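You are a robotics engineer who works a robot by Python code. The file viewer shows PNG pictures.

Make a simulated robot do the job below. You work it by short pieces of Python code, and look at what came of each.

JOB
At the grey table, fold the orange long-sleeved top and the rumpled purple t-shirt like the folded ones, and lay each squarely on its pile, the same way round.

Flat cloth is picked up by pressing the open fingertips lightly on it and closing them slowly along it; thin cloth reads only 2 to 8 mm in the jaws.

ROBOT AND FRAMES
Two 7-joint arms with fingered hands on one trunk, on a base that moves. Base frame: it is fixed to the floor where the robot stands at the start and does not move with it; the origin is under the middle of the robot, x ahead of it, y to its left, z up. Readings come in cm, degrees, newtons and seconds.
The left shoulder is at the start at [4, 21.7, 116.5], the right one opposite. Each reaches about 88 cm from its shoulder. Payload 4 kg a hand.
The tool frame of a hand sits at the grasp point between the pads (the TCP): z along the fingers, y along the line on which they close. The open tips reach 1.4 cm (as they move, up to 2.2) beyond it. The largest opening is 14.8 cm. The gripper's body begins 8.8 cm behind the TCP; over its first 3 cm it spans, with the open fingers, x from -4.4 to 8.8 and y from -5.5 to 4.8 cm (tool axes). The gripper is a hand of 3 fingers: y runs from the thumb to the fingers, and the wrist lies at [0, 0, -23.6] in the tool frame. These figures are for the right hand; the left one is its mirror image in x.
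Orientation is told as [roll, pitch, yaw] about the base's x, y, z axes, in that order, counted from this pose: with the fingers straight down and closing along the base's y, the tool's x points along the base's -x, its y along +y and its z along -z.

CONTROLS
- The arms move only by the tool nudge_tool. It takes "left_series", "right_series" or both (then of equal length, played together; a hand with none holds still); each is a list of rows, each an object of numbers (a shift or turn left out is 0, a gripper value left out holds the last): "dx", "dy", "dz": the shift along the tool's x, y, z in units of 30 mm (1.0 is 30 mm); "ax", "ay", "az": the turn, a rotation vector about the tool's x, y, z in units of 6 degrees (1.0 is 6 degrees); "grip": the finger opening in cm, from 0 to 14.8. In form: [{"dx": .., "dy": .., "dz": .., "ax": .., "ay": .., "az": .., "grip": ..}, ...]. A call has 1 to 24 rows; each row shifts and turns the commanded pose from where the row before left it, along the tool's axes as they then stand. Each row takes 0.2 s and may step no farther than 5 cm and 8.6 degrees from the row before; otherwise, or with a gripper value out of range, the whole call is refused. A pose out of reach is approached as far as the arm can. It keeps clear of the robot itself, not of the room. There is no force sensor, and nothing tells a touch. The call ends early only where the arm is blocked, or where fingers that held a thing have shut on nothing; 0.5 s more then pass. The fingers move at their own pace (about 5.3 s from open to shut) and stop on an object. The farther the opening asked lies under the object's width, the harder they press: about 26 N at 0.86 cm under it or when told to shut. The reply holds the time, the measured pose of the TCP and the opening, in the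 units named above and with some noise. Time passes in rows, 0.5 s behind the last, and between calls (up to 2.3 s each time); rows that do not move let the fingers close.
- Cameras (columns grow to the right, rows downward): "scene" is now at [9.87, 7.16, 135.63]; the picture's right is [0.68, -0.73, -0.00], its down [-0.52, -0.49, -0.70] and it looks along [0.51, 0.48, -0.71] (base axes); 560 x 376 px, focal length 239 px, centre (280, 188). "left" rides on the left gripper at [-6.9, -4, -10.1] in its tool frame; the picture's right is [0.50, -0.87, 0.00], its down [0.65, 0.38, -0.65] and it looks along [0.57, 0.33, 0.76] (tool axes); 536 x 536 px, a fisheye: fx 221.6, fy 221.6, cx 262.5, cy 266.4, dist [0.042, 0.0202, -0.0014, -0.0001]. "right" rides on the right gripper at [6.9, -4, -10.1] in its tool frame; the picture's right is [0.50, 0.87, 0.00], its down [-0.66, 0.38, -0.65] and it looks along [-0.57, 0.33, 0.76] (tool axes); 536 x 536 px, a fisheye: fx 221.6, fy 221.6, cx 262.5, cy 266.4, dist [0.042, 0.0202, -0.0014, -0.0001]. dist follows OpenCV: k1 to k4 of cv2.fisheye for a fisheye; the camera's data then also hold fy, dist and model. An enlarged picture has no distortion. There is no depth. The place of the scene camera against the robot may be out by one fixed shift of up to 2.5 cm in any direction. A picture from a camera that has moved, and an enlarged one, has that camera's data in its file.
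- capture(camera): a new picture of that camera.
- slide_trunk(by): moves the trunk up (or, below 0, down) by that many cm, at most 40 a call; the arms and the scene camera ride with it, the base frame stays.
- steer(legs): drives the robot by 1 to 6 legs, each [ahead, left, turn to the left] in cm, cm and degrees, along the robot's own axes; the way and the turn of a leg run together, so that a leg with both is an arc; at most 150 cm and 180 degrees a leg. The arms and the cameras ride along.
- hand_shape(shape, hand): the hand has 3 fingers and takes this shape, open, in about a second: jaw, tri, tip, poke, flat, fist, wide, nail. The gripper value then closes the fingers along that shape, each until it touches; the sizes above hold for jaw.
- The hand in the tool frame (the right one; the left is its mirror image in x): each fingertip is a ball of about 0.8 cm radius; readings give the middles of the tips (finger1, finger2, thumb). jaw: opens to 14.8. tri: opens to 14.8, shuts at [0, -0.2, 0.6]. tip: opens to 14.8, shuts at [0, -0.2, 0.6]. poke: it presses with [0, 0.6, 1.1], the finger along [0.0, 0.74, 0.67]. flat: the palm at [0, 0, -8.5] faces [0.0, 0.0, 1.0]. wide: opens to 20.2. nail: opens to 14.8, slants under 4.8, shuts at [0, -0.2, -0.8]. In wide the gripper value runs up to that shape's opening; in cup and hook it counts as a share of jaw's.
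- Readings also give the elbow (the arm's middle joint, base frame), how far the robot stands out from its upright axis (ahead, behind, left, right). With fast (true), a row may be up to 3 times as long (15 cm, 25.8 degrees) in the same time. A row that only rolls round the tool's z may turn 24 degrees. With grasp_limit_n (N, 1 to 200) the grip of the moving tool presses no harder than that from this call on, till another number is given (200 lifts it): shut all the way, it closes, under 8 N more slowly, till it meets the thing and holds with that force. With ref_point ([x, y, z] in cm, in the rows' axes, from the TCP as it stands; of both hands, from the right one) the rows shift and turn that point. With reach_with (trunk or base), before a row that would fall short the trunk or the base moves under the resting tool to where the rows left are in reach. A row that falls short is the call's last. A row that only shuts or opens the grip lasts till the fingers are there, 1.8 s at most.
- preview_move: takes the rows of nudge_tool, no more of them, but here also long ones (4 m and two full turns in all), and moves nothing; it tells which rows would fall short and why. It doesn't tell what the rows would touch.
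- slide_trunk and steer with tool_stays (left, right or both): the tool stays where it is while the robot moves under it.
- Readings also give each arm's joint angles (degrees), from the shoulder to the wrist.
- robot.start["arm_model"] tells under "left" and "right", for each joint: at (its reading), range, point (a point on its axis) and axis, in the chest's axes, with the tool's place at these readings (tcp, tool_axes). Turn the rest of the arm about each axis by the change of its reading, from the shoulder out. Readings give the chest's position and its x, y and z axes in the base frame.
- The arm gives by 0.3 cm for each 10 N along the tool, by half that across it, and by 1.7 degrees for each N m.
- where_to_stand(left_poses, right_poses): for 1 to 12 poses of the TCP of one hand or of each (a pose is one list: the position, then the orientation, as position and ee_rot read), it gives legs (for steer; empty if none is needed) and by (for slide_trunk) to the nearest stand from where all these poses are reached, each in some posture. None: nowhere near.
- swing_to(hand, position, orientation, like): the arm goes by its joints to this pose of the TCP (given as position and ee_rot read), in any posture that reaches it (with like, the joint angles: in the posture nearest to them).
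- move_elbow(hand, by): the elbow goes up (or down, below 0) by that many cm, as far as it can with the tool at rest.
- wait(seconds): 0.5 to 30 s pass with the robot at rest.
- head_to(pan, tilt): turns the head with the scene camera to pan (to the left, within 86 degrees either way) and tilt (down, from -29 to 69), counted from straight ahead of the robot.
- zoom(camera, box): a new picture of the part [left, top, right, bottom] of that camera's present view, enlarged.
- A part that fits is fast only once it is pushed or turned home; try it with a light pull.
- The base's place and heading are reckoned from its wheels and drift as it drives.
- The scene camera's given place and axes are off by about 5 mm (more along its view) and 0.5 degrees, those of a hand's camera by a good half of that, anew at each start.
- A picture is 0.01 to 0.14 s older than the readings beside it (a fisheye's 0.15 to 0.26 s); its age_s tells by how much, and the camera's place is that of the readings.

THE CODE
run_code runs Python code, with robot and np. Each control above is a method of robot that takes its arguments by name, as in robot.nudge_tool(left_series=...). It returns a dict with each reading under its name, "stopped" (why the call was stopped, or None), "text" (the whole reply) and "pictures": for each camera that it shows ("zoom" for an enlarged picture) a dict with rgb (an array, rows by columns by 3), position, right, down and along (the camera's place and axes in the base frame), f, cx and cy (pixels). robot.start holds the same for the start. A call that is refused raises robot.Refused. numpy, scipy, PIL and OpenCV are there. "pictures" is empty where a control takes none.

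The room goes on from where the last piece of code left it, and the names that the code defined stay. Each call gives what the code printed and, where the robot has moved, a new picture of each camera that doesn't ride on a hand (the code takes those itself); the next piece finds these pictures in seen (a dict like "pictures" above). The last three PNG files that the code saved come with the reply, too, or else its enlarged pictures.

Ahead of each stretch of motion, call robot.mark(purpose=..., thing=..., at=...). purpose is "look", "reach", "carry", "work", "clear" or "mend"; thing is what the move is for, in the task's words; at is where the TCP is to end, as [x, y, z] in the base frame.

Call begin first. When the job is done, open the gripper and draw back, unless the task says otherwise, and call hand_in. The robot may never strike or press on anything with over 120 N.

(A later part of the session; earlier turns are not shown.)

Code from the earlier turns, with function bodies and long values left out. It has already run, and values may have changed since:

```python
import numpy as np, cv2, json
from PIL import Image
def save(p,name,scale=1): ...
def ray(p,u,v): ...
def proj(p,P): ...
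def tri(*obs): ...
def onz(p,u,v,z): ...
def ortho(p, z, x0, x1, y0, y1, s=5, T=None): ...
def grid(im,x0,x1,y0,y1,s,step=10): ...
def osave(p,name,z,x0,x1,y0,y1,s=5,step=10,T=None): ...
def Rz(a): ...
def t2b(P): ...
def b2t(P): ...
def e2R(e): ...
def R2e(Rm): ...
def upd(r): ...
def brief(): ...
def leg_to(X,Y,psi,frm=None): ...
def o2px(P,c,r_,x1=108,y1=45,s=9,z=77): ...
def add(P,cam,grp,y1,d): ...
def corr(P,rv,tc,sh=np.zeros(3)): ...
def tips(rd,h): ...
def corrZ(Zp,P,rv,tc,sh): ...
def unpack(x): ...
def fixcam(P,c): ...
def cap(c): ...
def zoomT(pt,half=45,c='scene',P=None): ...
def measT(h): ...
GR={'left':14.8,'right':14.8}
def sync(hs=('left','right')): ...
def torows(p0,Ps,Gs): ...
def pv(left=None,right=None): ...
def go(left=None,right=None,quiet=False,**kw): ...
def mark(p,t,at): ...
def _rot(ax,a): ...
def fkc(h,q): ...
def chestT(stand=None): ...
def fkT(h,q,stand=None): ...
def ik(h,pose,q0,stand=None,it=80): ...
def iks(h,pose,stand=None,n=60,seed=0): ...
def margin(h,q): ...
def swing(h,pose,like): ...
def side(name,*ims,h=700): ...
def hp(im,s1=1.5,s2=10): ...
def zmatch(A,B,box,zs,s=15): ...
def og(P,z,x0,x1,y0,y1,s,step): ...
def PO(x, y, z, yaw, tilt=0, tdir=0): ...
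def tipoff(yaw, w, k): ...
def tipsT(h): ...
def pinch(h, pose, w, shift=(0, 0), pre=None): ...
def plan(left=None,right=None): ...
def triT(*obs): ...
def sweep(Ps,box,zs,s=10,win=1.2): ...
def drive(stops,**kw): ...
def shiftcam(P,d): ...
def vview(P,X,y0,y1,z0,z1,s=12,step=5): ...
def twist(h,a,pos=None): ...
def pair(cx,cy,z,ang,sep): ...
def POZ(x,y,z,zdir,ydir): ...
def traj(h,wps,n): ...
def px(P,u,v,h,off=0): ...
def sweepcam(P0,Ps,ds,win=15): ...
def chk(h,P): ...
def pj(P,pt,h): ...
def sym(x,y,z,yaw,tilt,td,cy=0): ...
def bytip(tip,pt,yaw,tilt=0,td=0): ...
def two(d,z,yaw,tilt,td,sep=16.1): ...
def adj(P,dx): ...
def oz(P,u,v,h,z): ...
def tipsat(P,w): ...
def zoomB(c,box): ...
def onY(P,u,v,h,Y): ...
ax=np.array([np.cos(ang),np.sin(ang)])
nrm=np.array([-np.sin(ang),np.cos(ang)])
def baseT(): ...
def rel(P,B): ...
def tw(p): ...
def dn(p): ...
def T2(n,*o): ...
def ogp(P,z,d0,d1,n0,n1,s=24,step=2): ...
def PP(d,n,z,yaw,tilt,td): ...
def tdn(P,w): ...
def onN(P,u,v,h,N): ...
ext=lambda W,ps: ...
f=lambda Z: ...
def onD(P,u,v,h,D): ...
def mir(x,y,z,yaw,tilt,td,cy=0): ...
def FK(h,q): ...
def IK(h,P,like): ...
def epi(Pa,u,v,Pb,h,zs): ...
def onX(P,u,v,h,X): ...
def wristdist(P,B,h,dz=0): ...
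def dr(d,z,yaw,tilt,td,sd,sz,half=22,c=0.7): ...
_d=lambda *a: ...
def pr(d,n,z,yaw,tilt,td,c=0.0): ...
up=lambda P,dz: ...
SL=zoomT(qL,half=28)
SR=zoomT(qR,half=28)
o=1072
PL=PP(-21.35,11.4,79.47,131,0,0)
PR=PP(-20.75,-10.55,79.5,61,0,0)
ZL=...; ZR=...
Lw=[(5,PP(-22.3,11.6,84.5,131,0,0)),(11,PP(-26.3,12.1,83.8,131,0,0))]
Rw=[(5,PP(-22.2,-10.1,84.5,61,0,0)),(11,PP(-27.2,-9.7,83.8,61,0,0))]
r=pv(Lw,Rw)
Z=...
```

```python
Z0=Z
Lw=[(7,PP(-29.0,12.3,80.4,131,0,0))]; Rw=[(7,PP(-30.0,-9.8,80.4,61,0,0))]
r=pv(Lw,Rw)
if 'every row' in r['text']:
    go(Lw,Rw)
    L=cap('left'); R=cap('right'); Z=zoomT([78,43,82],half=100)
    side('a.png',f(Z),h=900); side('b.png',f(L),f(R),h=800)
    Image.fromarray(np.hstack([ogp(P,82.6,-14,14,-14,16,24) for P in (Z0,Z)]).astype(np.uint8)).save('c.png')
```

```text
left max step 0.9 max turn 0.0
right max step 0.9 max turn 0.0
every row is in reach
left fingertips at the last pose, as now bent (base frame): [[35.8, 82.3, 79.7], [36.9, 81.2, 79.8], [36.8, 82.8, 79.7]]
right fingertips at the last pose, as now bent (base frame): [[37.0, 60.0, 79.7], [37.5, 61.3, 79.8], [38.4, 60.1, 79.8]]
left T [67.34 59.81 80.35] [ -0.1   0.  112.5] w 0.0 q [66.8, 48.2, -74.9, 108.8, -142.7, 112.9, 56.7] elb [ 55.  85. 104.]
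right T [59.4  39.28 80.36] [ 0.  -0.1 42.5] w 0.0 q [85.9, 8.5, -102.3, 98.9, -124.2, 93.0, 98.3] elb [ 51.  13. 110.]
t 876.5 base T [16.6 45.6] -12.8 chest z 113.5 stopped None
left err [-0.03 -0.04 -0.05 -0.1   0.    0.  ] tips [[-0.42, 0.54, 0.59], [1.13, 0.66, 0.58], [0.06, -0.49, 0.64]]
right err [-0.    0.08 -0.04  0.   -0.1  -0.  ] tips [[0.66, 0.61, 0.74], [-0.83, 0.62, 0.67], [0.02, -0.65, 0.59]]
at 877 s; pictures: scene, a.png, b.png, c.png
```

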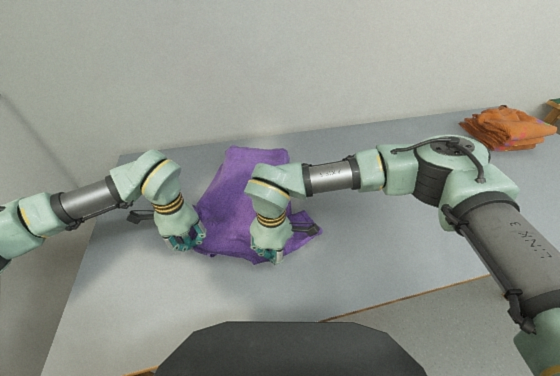

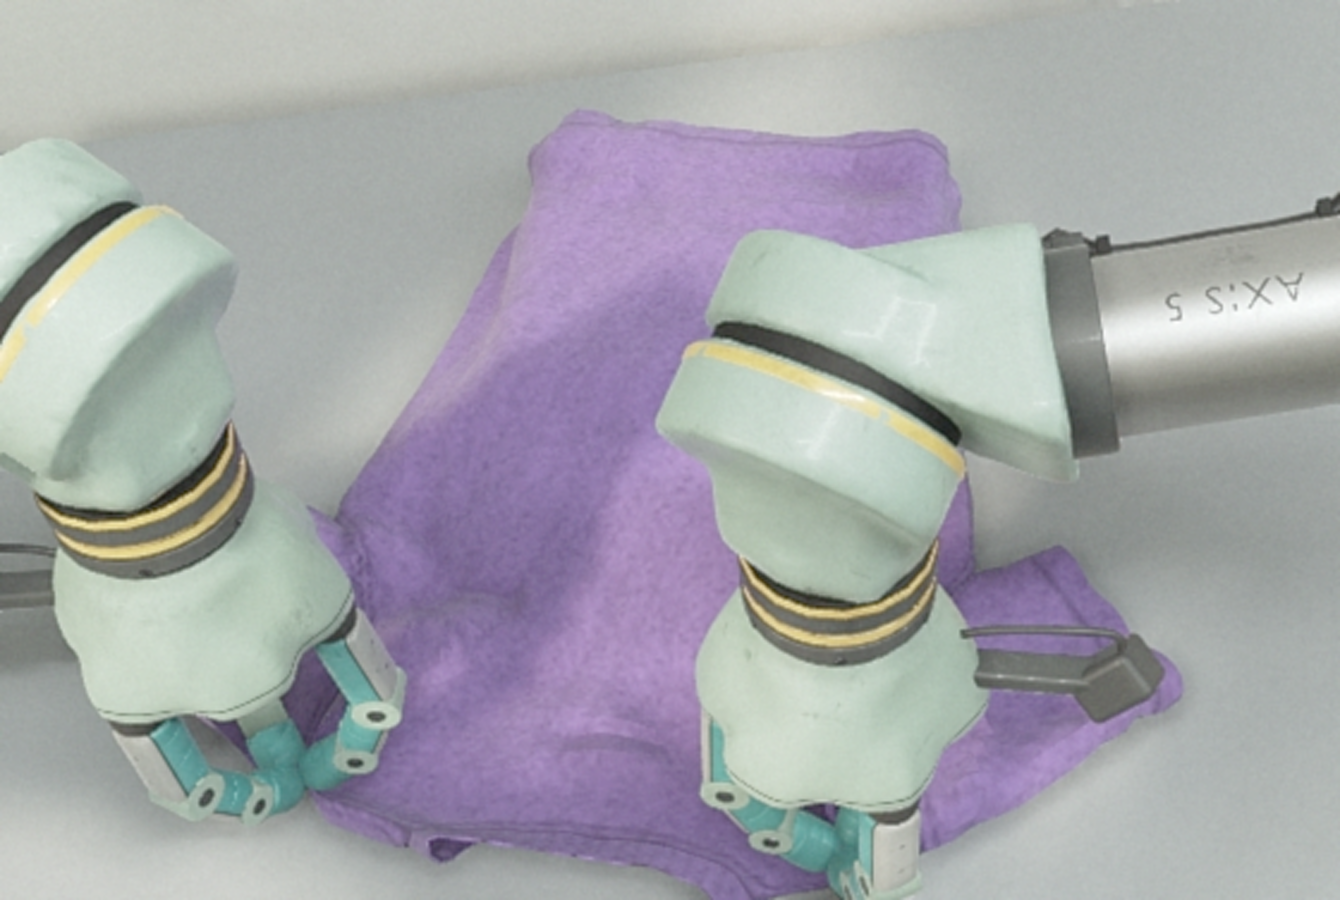

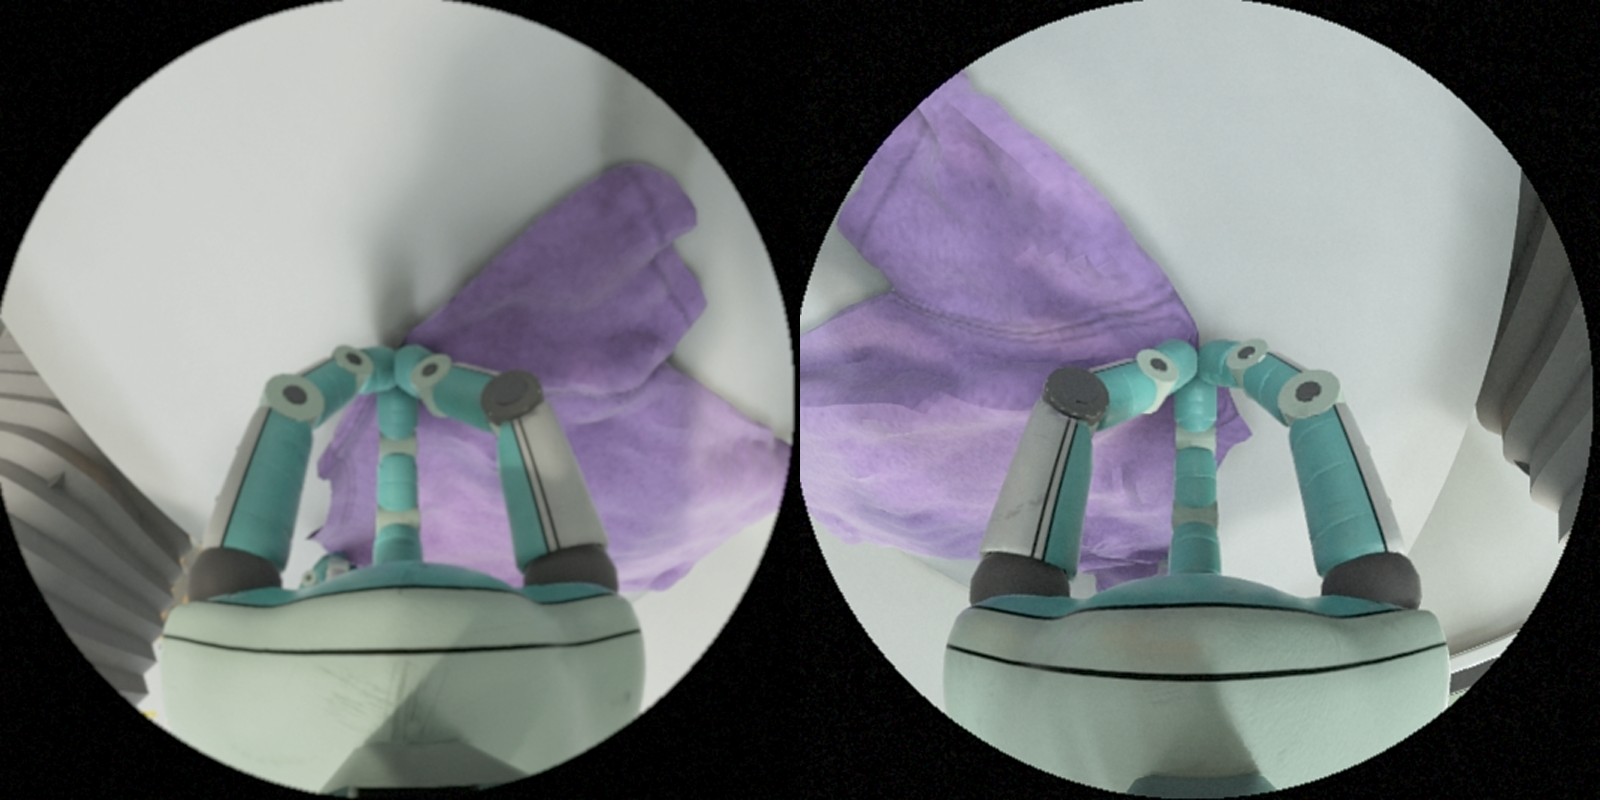

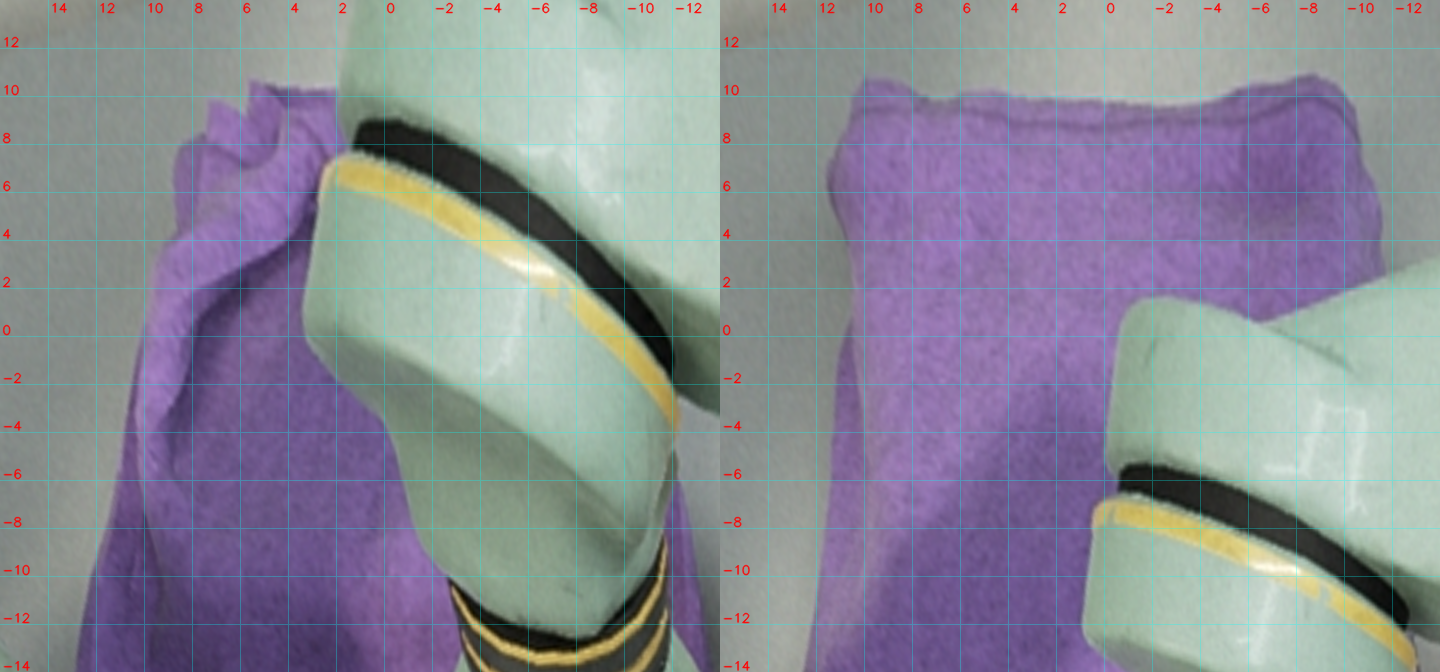

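```python
a=(PP(-30.5,12.3,80.2,131,0,0),PP(-31.5,-9.8,80.2,61,0,0))
Lw=[(4,a[0],0),(5,a[0],2.8),(10,a[0],2.8),(14,up(a[0],5),2.8),(22,PP(-25,23,90,105,6,-60),3.2)]
Rw=[(4,a[1],0),(5,a[1],2.8),(10,a[1],2.8),(14,up(a[1],5),2.8),(22,PP(-24,-24,90,75,6,60),3.2)]
r=pv(Lw,Rw)
if 'every row' in r['text']:
    mark('reach','purple t-shirt sleeves',Rw[-1][1]); go(Lw,Rw)
    L=cap('left'); R=cap('right'); Z=zoomT([77,43,81],half=112)
    side('a.png',f(Z),h=900); side('b.png',f(L),f(R),h=800)
    Image.fromarray(ogp(Z,79,-36,16,-27,27,22).astype(np.uint8)).save('c.png')
```

```text
left max step 2.3 max turn 4.9
right max step 3.0 max turn 2.8
every row is in reach
left fingertips at the last pose, as now bent (base frame): [[38.7, 93.6, 89.3], [39.2, 92.2, 89.5], [39.8, 93.6, 89.4]]
right fingertips at the last pose, as now bent (base frame): [[44.6, 46.3, 89.2], [44.8, 47.8, 89.4], [45.9, 46.8, 89.4]]
left T [74.52 68.69 89.95] [-1.4  5.9 86.4] w 3.2 q [80.7, 58.1, -75.8, 94.5, -127.6, 111.2, 9.0] elb [ 53.  90. 111.]
right T [60.61 23.88 90.  ] [-1.4 -6.  56.5] w 3.28 q [97.2, 33.9, -99.7, 109.4, -115.7, 91.5, 68.6] elb [ 43.  -1. 117.]
t 882.6 base T [16.6 45.6] -12.8 chest z 113.5 stopped None
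left err [-0.04 -0.03 -0.05  0.16  0.11 -0.02] tips [[-2.08, 1.18, 0.57], [2.12, 1.24, 0.66], [-0.06, -2.34, 0.49]]
right err [ 0.02  0.04  0.    0.16 -0.21 -0.08] tips [[2.01, 1.15, 0.57], [-2.02, 1.14, 0.64], [-0.03, -2.32, 0.49]]
at 883 s; pictures: scene, a.png, b.png, c.png
```

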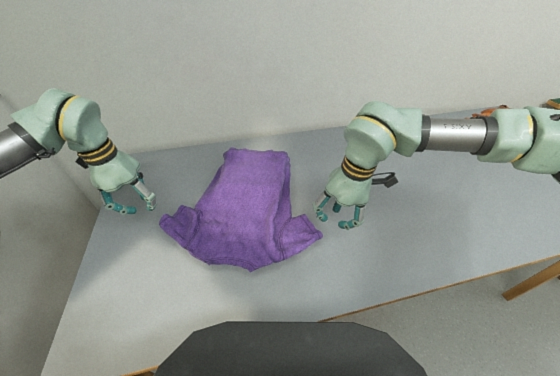

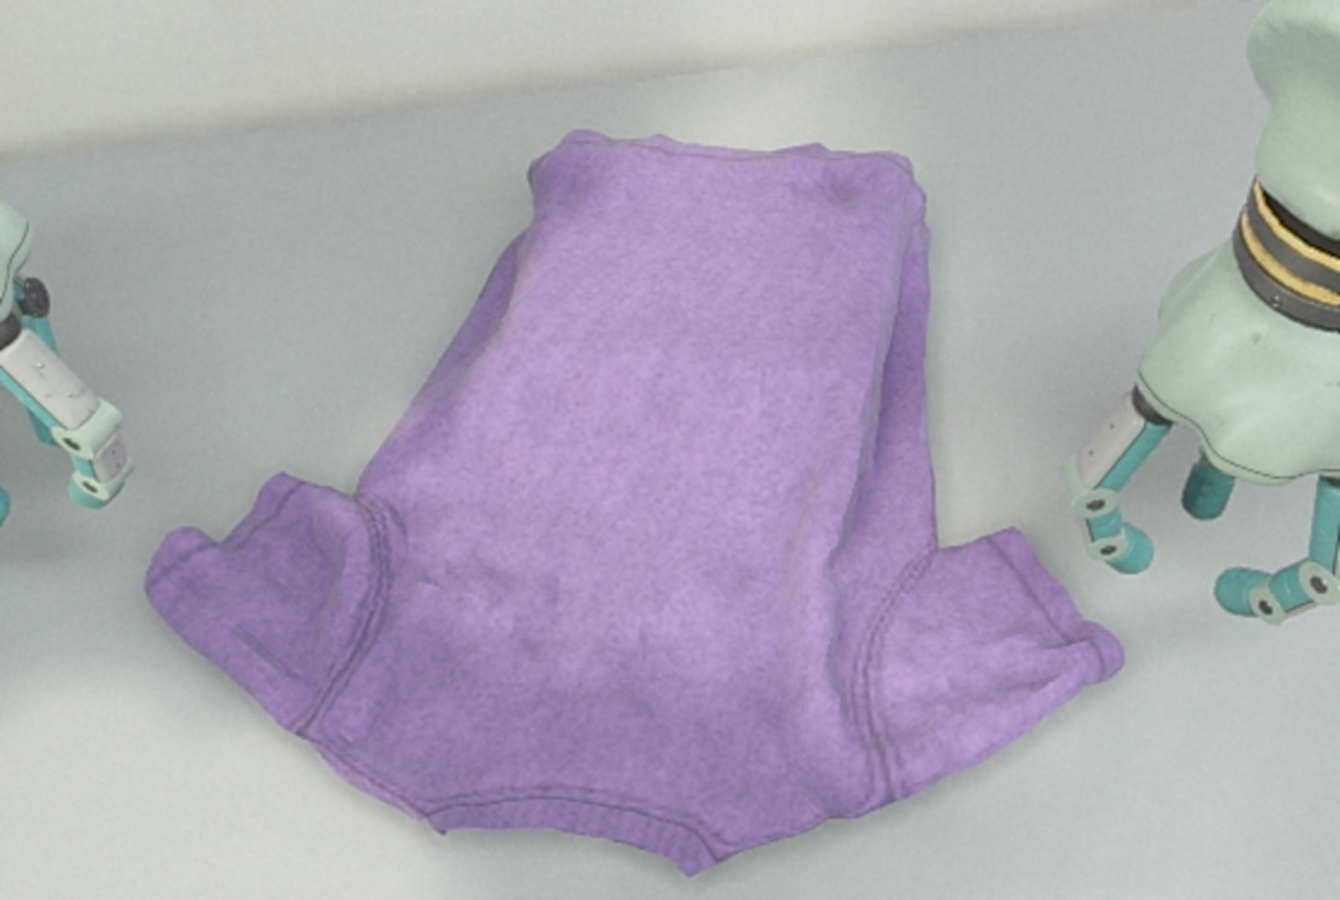

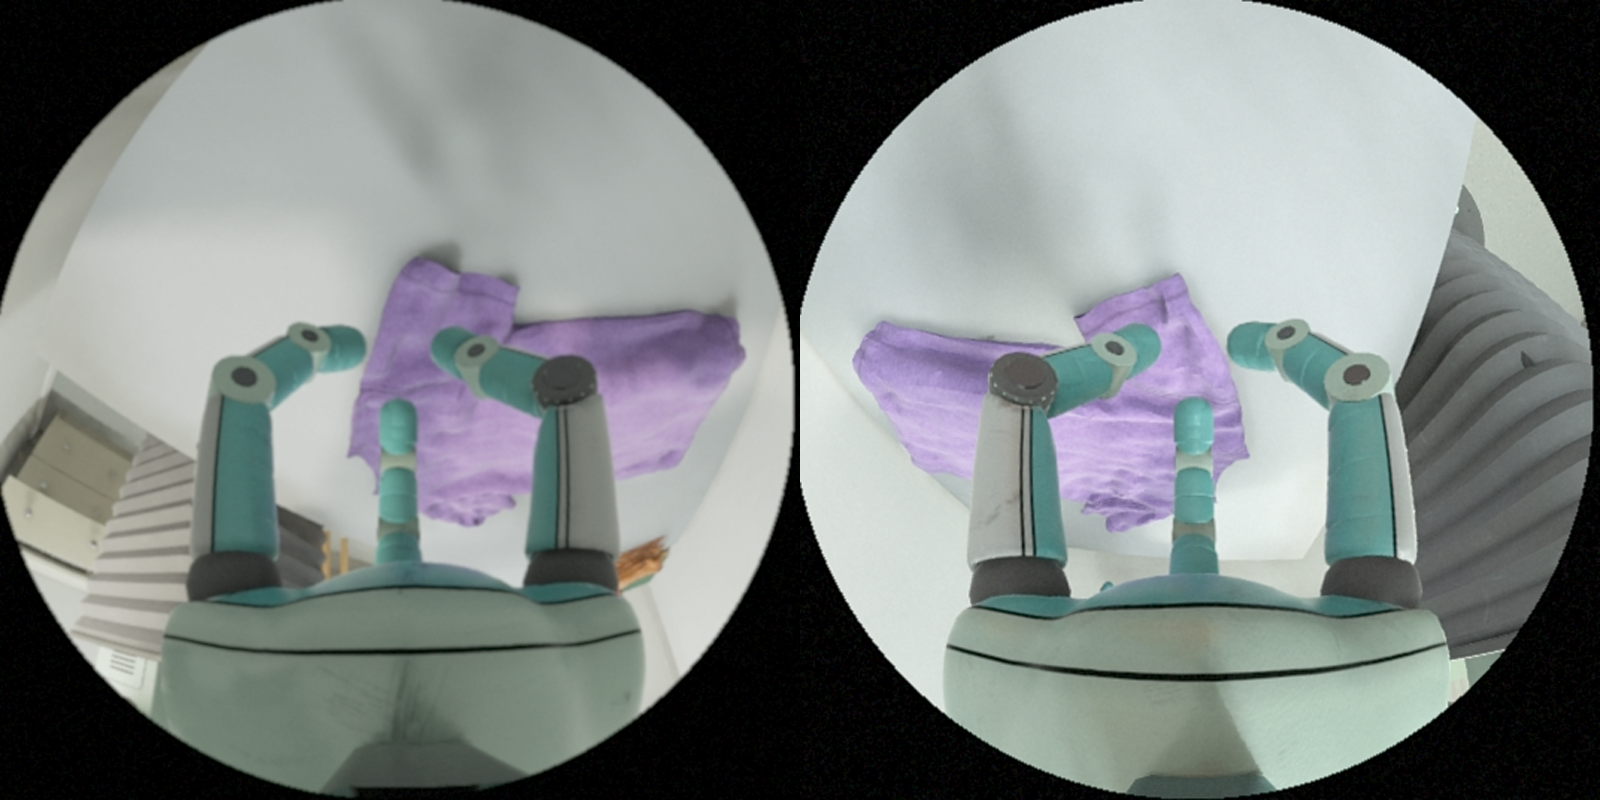

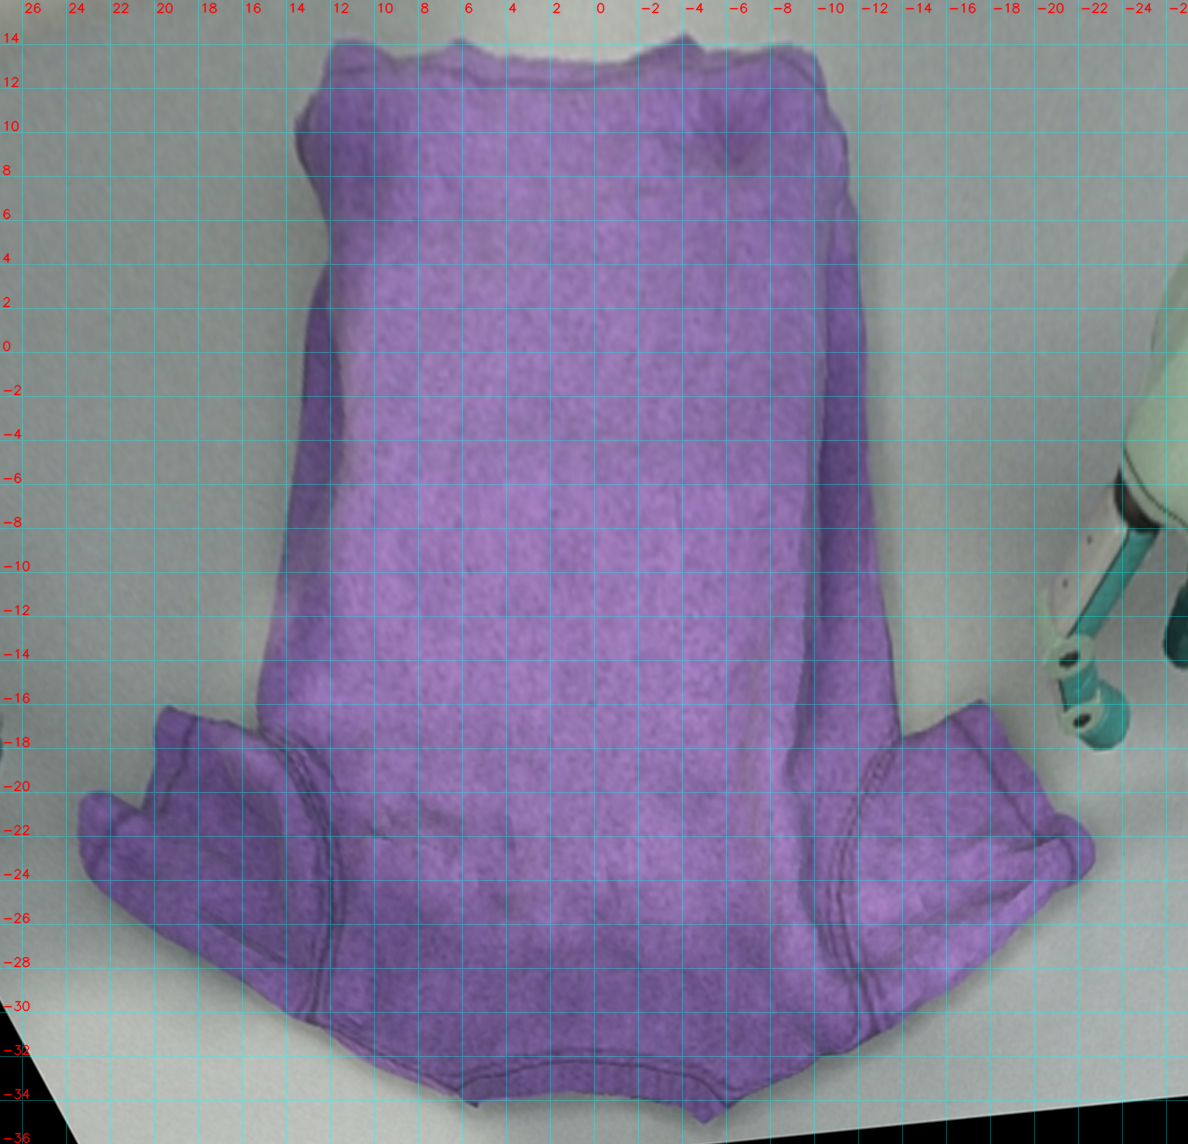

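```python
pL=PP(3,11,81,0,0,0)[:3]; pR=PP(3,-11,81,0,0,0)[:3]
ZL=zoomT(pL,half=45,c='left'); ZR=zoomT(pR,half=45,c='right'); Zs=zoomT([94,38,82],half=50)
side('a.png',f(ZL),f(ZR),h=800); side('b.png',f(Zs),h=800)
```

```text
at 883 s; pictures: a.png, b.png
```

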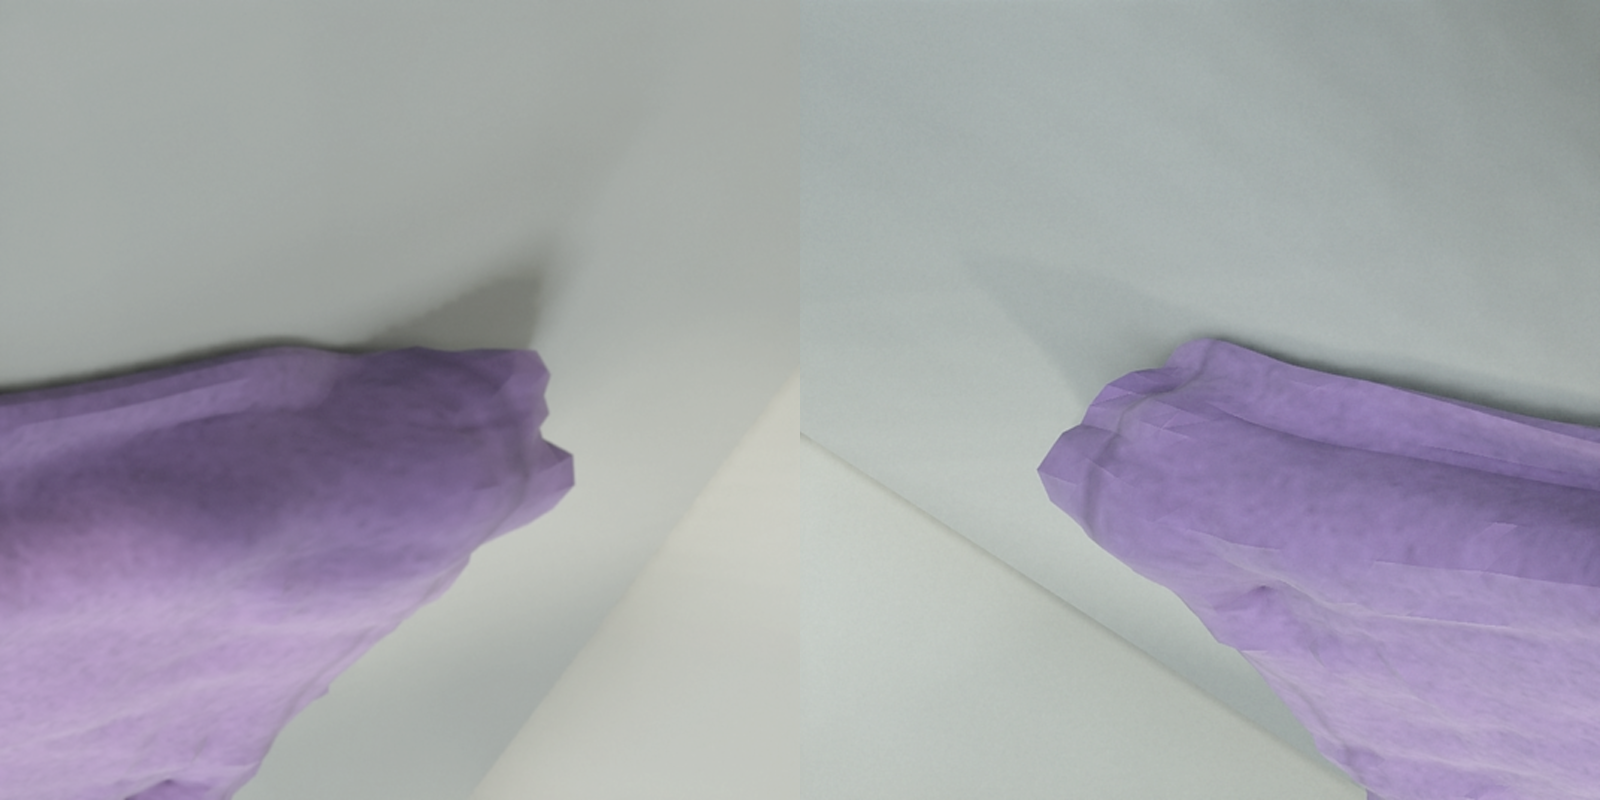

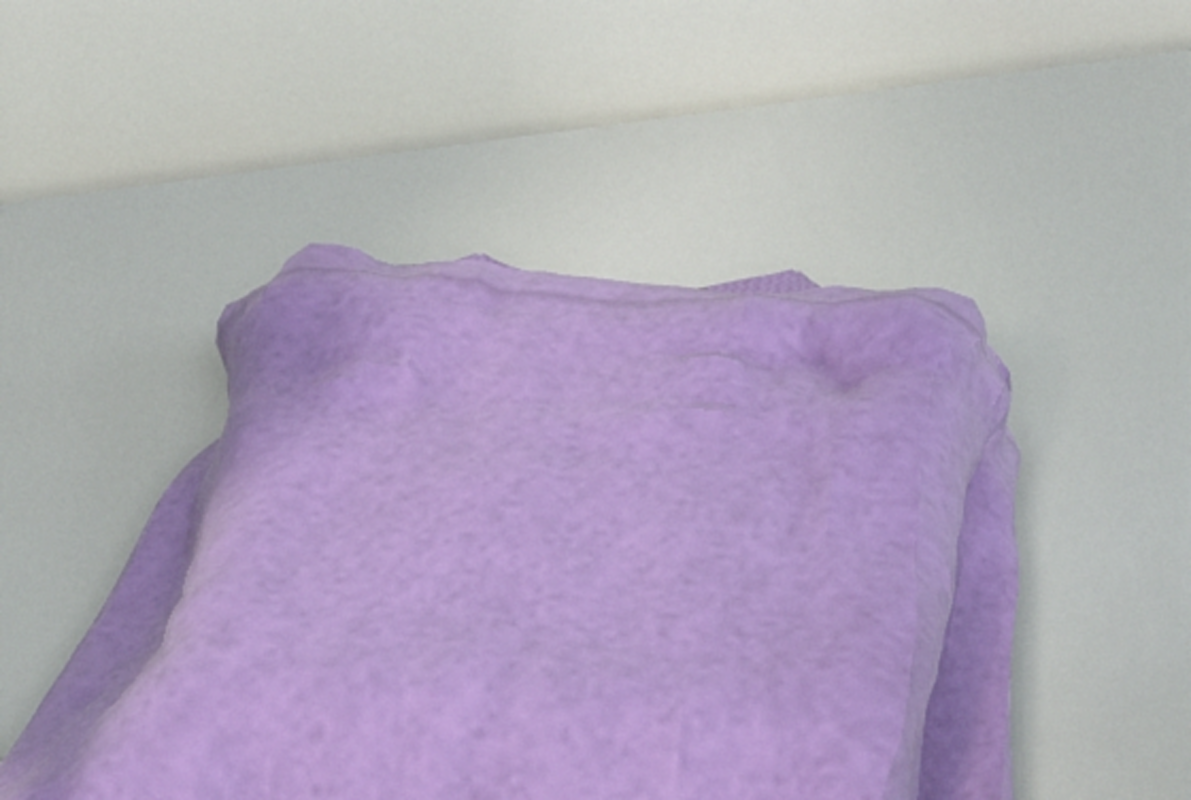

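```python
PL=PP(-22.1,19.9,79.5,105,0,0); PR=PP(-21.8,-18.9,79.5,75,0,0)
Lw=[(5,up(PL,4.5),3.2),(10,PL,3.2)]; Rw=[(5,up(PR,4.5),3.2),(10,PR,3.2)]
r=pv(Lw,Rw)
if 'every row' in r['text']:
    mark('reach','purple t-shirt sleeves',PR); go(Lw,Rw,quiet=True)
    go(pinch('left',PL,3.2,-0.7*nrm),pinch('right',PR,3.2,0.7*nrm)); GR['left']=GR['right']=0
    Lw=[(4,PP(-22,17.6,84.5,105,5,-90)),(8,PP(-21.8,14.0,88.3,105,14,-90)),(12,PP(-21.6,9.6,90.2,105,24,-90))]
    Rw=[(4,PP(-21.8,-16.7,84.5,75,5,90)),(8,PP(-21.7,-13.2,88.3,75,14,90)),(12,PP(-21.6,-8.8,90.2,75,24,90))]
    r=pv(Lw,Rw)
    if 'every row' in r['text']:
        mark('work','purple t-shirt sleeves',Rw[-1][1]); go(Lw,Rw)
    L=cap('left'); R=cap('right'); Z=zoomT([79,43,83],half=105)
    side('a.png',f(Z),h=900); side('b.png',f(L),f(R),h=800)
```

```text
left max step 2.0 max turn 1.8
right max step 2.2 max turn 1.8
every row is in reach
left fingertips at the last pose, as now bent (base frame): [[40.7, 92.2, 78.8], [42.2, 88.3, 78.8], [44.8, 91.6, 78.8]]
right fingertips at the last pose, as now bent (base frame): [[45.4, 50.3, 78.8], [46.0, 54.4, 78.8], [49.2, 51.8, 78.9]]
left T [76.2  64.3  79.74] [-0.1 -0.1 86.5] w 0.18 q [72.6, 46.9, -80.1, 86.3, -134.6, 104.3, 15.5] elb [ 56.  84. 106.]
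right T [64.55 28.63 79.73] [ 0.  -0.1 56.5] w 0.0 q [87.2, 19.0, -104.6, 91.0, -119.2, 88.5, 67.4] elb [ 48.   7. 111.]
t 888.7 base T [16.6 45.6] -12.8 chest z 113.5 stopped None
left err [ 0.1   0.1   0.24 -0.1  -0.1   0.  ] tips [[-0.85, 0.59, 0.62], [0.89, 0.58, 0.57], [-0.06, -0.87, 0.56]]
right err [ 0.04 -0.01  0.23  0.   -0.1   0.  ] tips [[0.92, 0.69, 0.72], [-0.86, 0.72, 0.71], [0.01, -0.63, 0.63]]
left max step 1.7 max turn 3.3
right max step 1.7 max turn 3.3
every row is in reach
left fingertips at the last pose, as now bent (base frame): [[43.3, 80.8, 89.3], [43.9, 79.4, 90.0], [45.0, 80.6, 89.5]]
right fingertips at the last pose, as now bent (base frame): [[45.2, 61.8, 89.2], [45.5, 63.3, 89.9], [46.6, 62.4, 89.5]]
left T [73.55 54.92 90.12] [ 6.4 23.  87.7] w 0.17 q [73.2, 45.6, -64.9, 88.4, -117.1, 107.4, 15.8] elb [ 57.  84. 107.]
right T [67.71 37.52 90.14] [  6.5 -23.2  55.1] w 0.0 q [86.6, 21.1, -87.7, 94.1, -111.2, 79.9, 69.8] elb [ 48.   6. 112.]
t 891.6 base T [16.6 45.6] -12.8 chest z 113.41 stopped None
left err [ 0.02 -0.02 -0.08 -0.17 -0.13 -0.15] tips [[-0.85, 0.59, 0.62], [0.89, 0.58, 0.57], [-0.01, -0.81, 0.58]]
right err [ 0.02  0.03 -0.06 -0.07 -0.07 -0.05] tips [[0.92, 0.69, 0.72], [-0.86, 0.72, 0.71], [0.01, -0.63, 0.63]]
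at 892 s; pictures: scene, a.png, b.png
```

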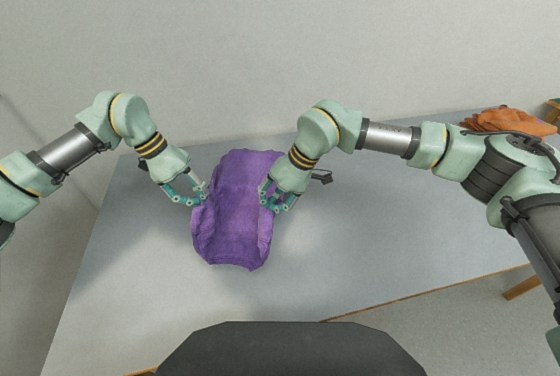

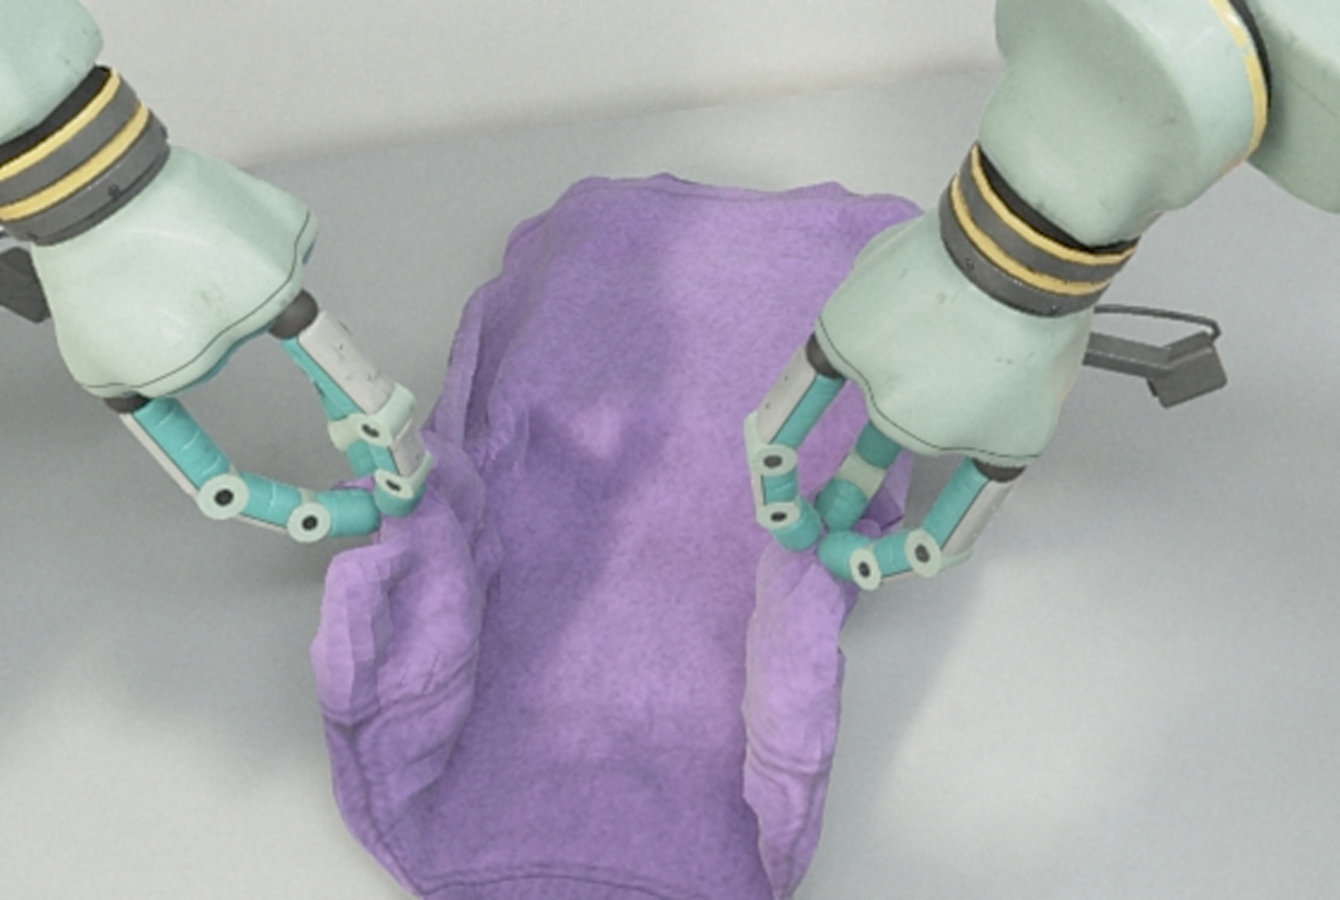

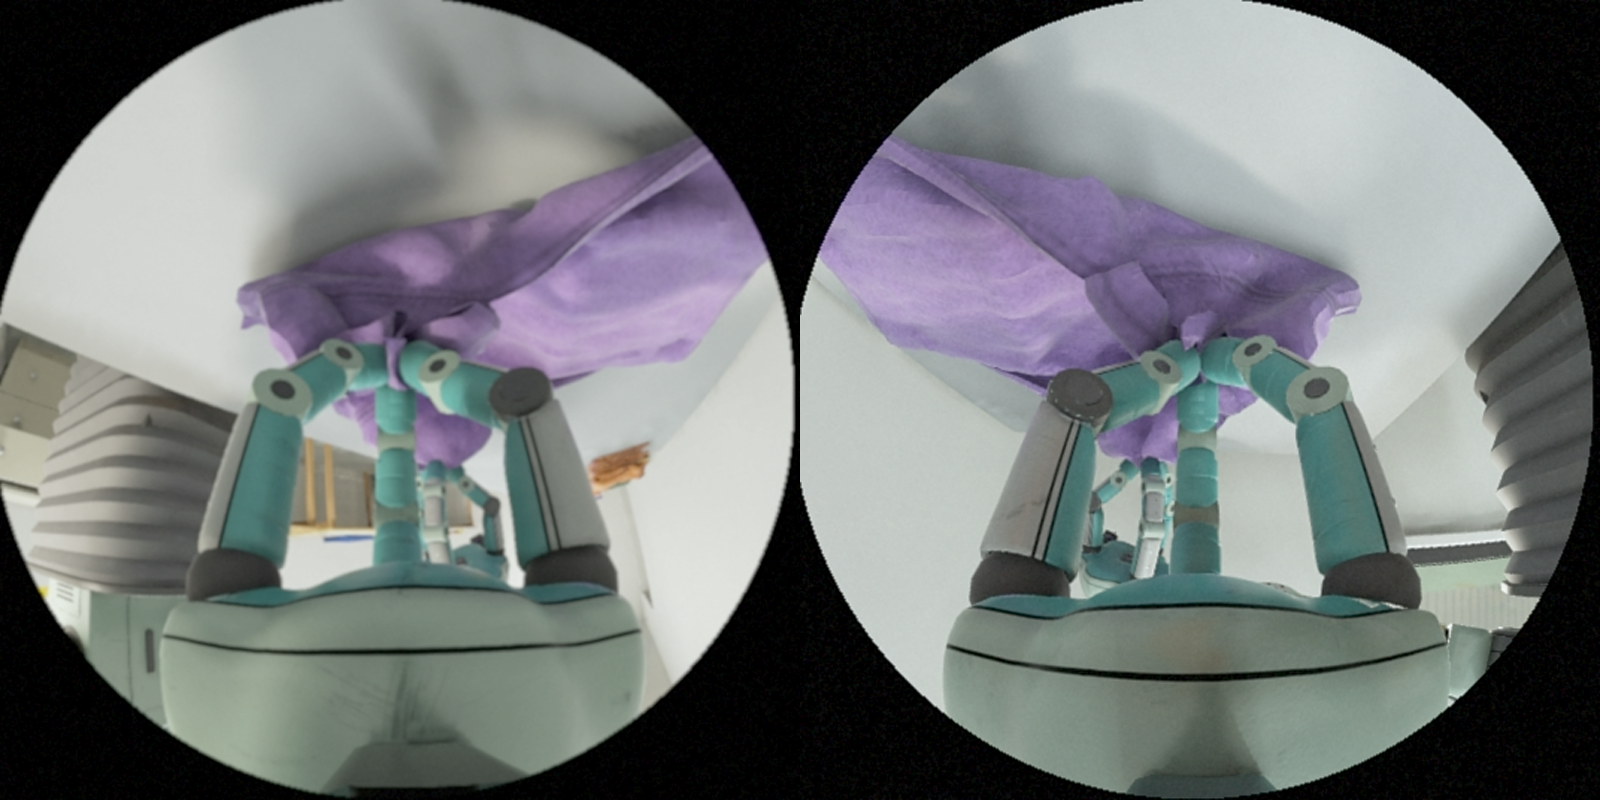

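```python
Lw=[(4,PP(-21.8,8.4,91.6,105,30,-90)),(17,PP(-21.8,8.4,91.6,105,30,-90))]
Rw=[(4,PP(-21.9,-6.0,91.7,75,27,90)),(8,PP(-22.1,-2.2,90.2,75,28,90)),(13,PP(-22.3,0.9,85.8,75,28,90)),(17,PP(-22.3,1.9,82.0,75,26,90))]
r=pv(Lw,Rw)
if 'every row' in r['text']:
    go(Lw,Rw)
    L=cap('left'); R=cap('right'); Z=zoomT([79,43,83],half=105)
    side('a.png',f(Z),h=900); side('b.png',f(L),f(R),h=800)
    Image.fromarray(np.hstack([ogp(R,79.8,-36,4,-16,8,22),ogp(R,82.5,-28,12,-16,8,22)]).astype(np.uint8)).save('c.png')
    print(dn(b2t(R['position'])))
```

```text
left max step 0.6 max turn 2.1
right max step 1.3 max turn 1.0
every row is in reach
left fingertips at the last pose, as now bent (base frame): [[43.2, 79.5, 90.7], [43.8, 78.2, 91.5], [44.8, 79.3, 90.9]]
right fingertips at the last pose, as now bent (base frame): [[43.4, 72.4, 81.0], [43.6, 73.9, 81.8], [44.8, 73.0, 81.4]]
left T [72.98 53.87 91.48] [ 8.4 28.7 88.5] w 0.17 q [71.5, 45.8, -61.4, 88.0, -112.6, 106.2, 15.4] elb [ 57.  84. 106.]
right T [70.49 47.94 82.  ] [  7.2 -25.3  54.8] w 0.0 q [77.7, 5.4, -89.7, 78.6, -116.5, 71.5, 72.7] elb [ 50.  15. 106.]
t 898.2 base T [16.6 45.6] -12.8 chest z 113.41 stopped None
left err [ 0.02  0.   -0.12 -0.1  -0.18 -0.19] tips [[-0.85, 0.59, 0.62], [0.89, 0.58, 0.57], [-0.01, -0.81, 0.58]]
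right err [ 0.07  0.08  0.    0.01 -0.25 -0.1 ] tips [[0.92, 0.69, 0.72], [-0.86, 0.72, 0.71], [0.01, -0.63, 0.63]]
[-20.6  -9.5  87.9]
at 898 s; pictures: scene, a.png, b.png, c.png
```

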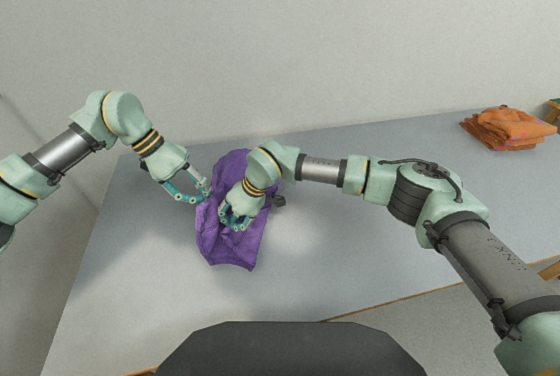

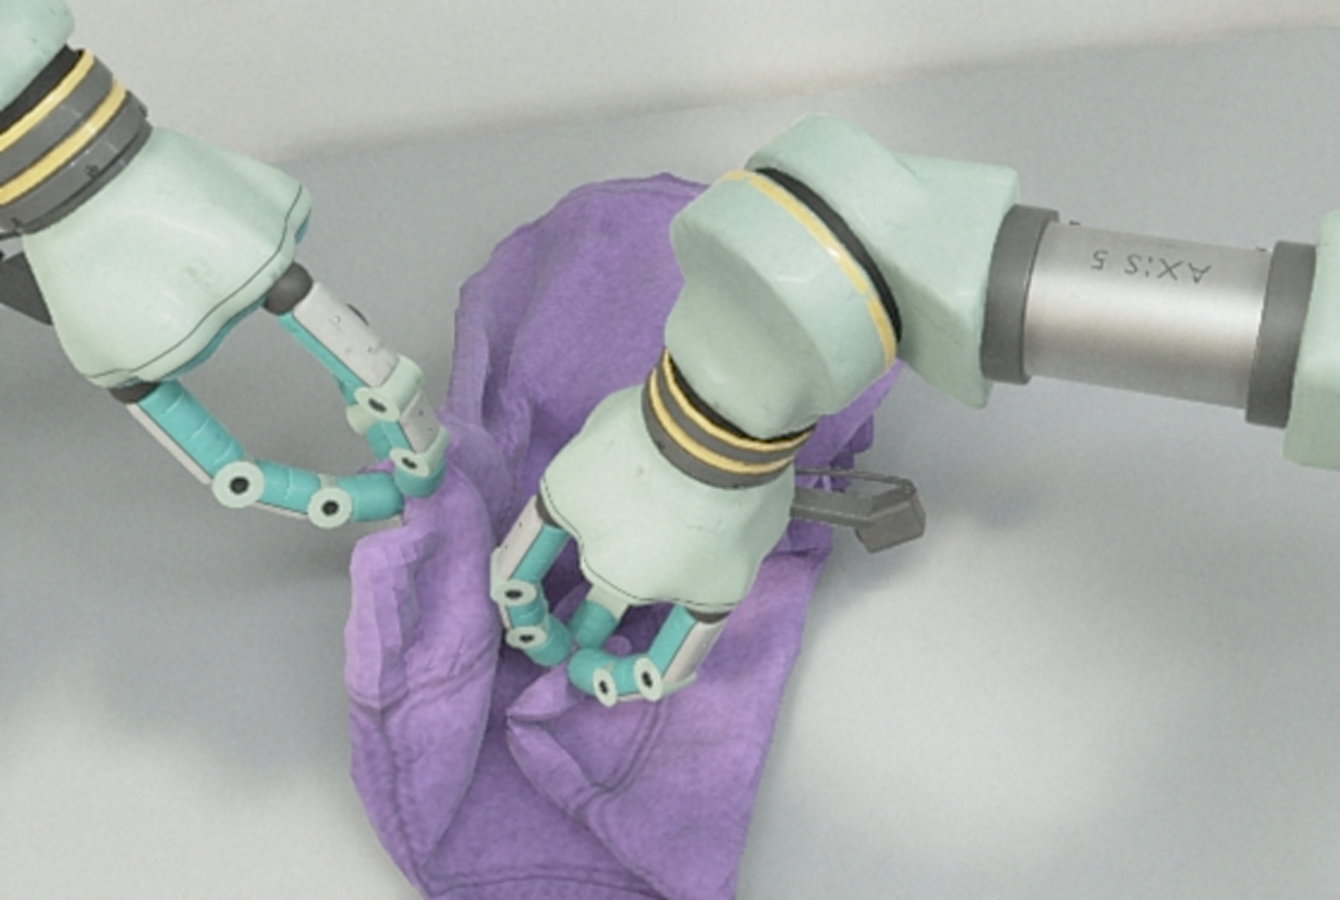

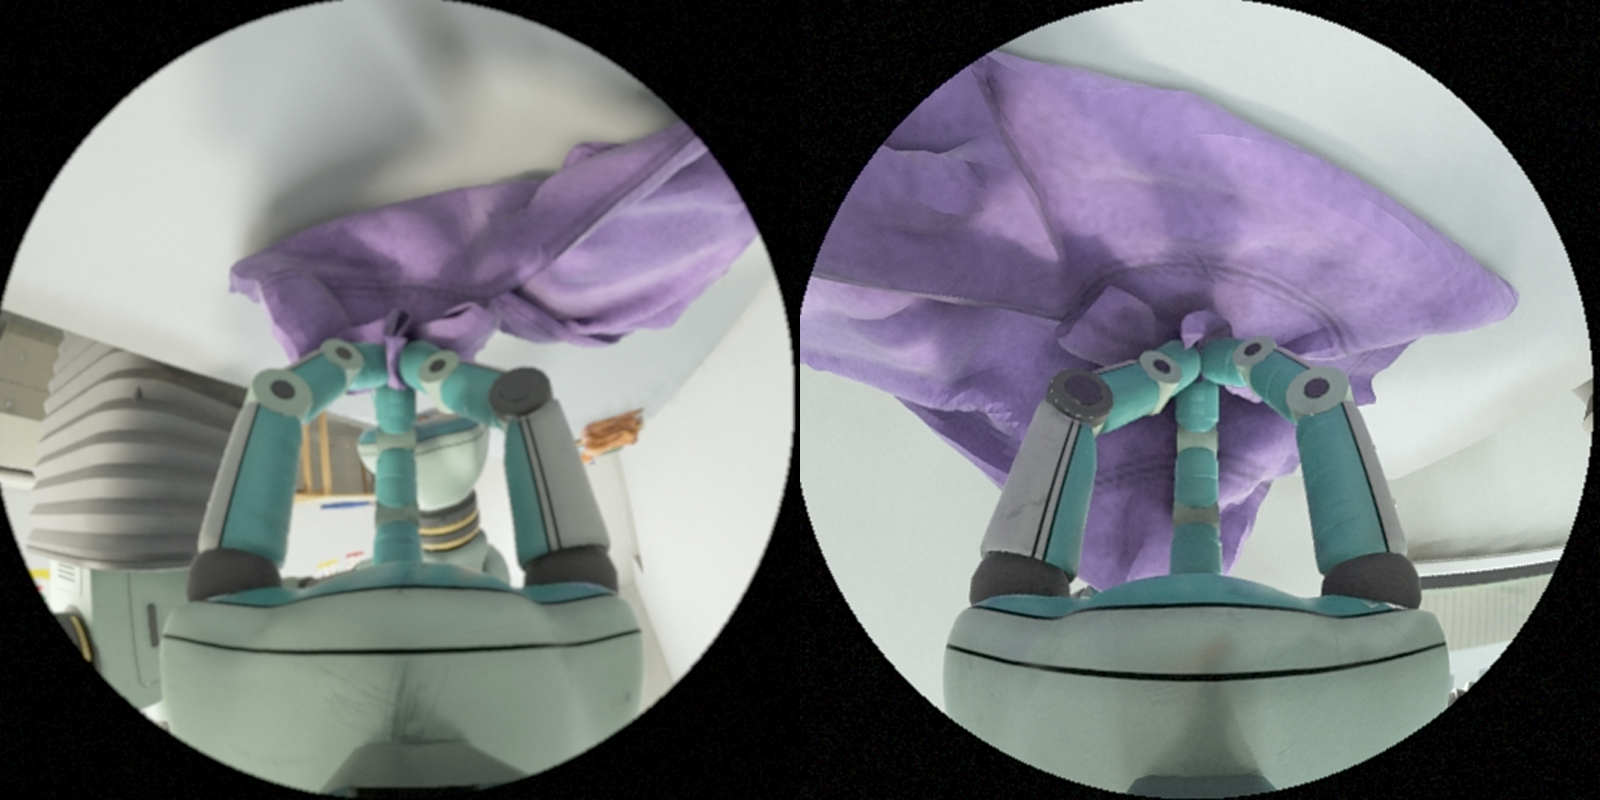

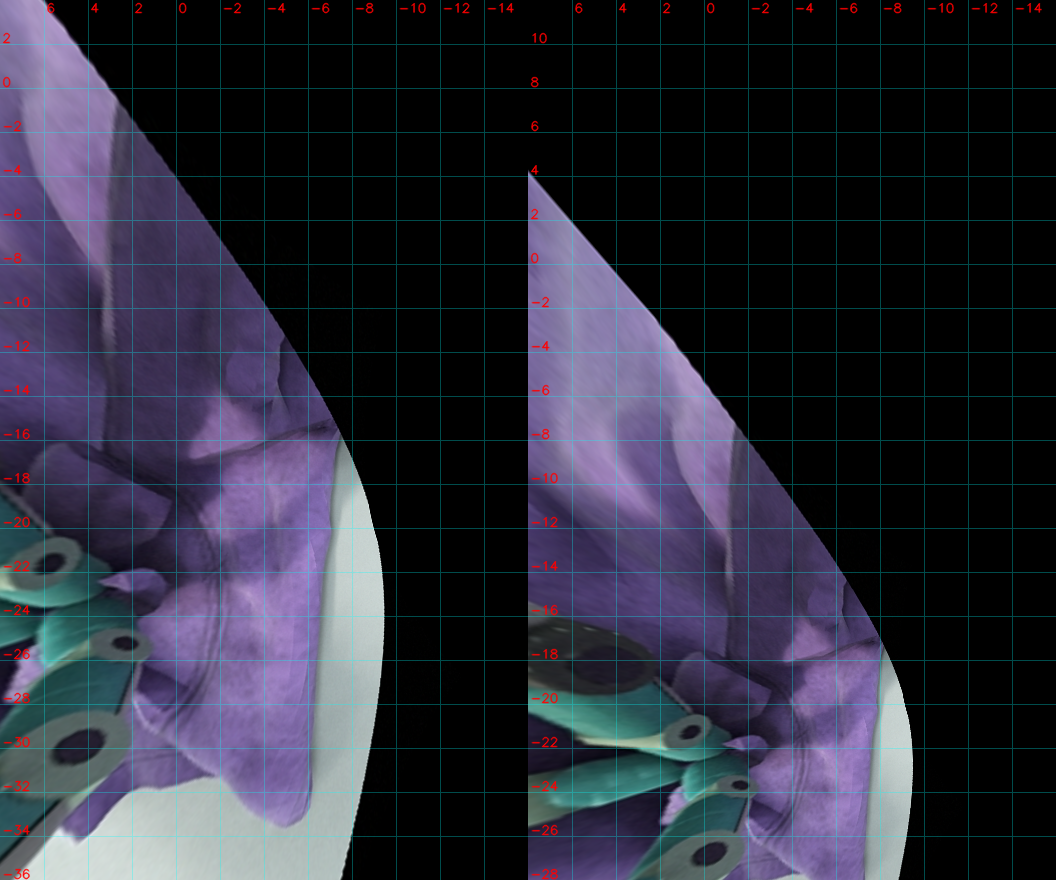

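```python
Z=zoomT([74,45,81],half=120)
Image.fromarray(np.hstack([ogp(Z,79.5,-38,4,-14,16,22),ogp(L,79.8,-38,4,-6,18,22)]).astype(np.uint8)).save('c.png')
print(dn(b2t(L['position'])))
```

```text
[-19.8  20.1  96.6]
at 898 s; pictures: c.png
```

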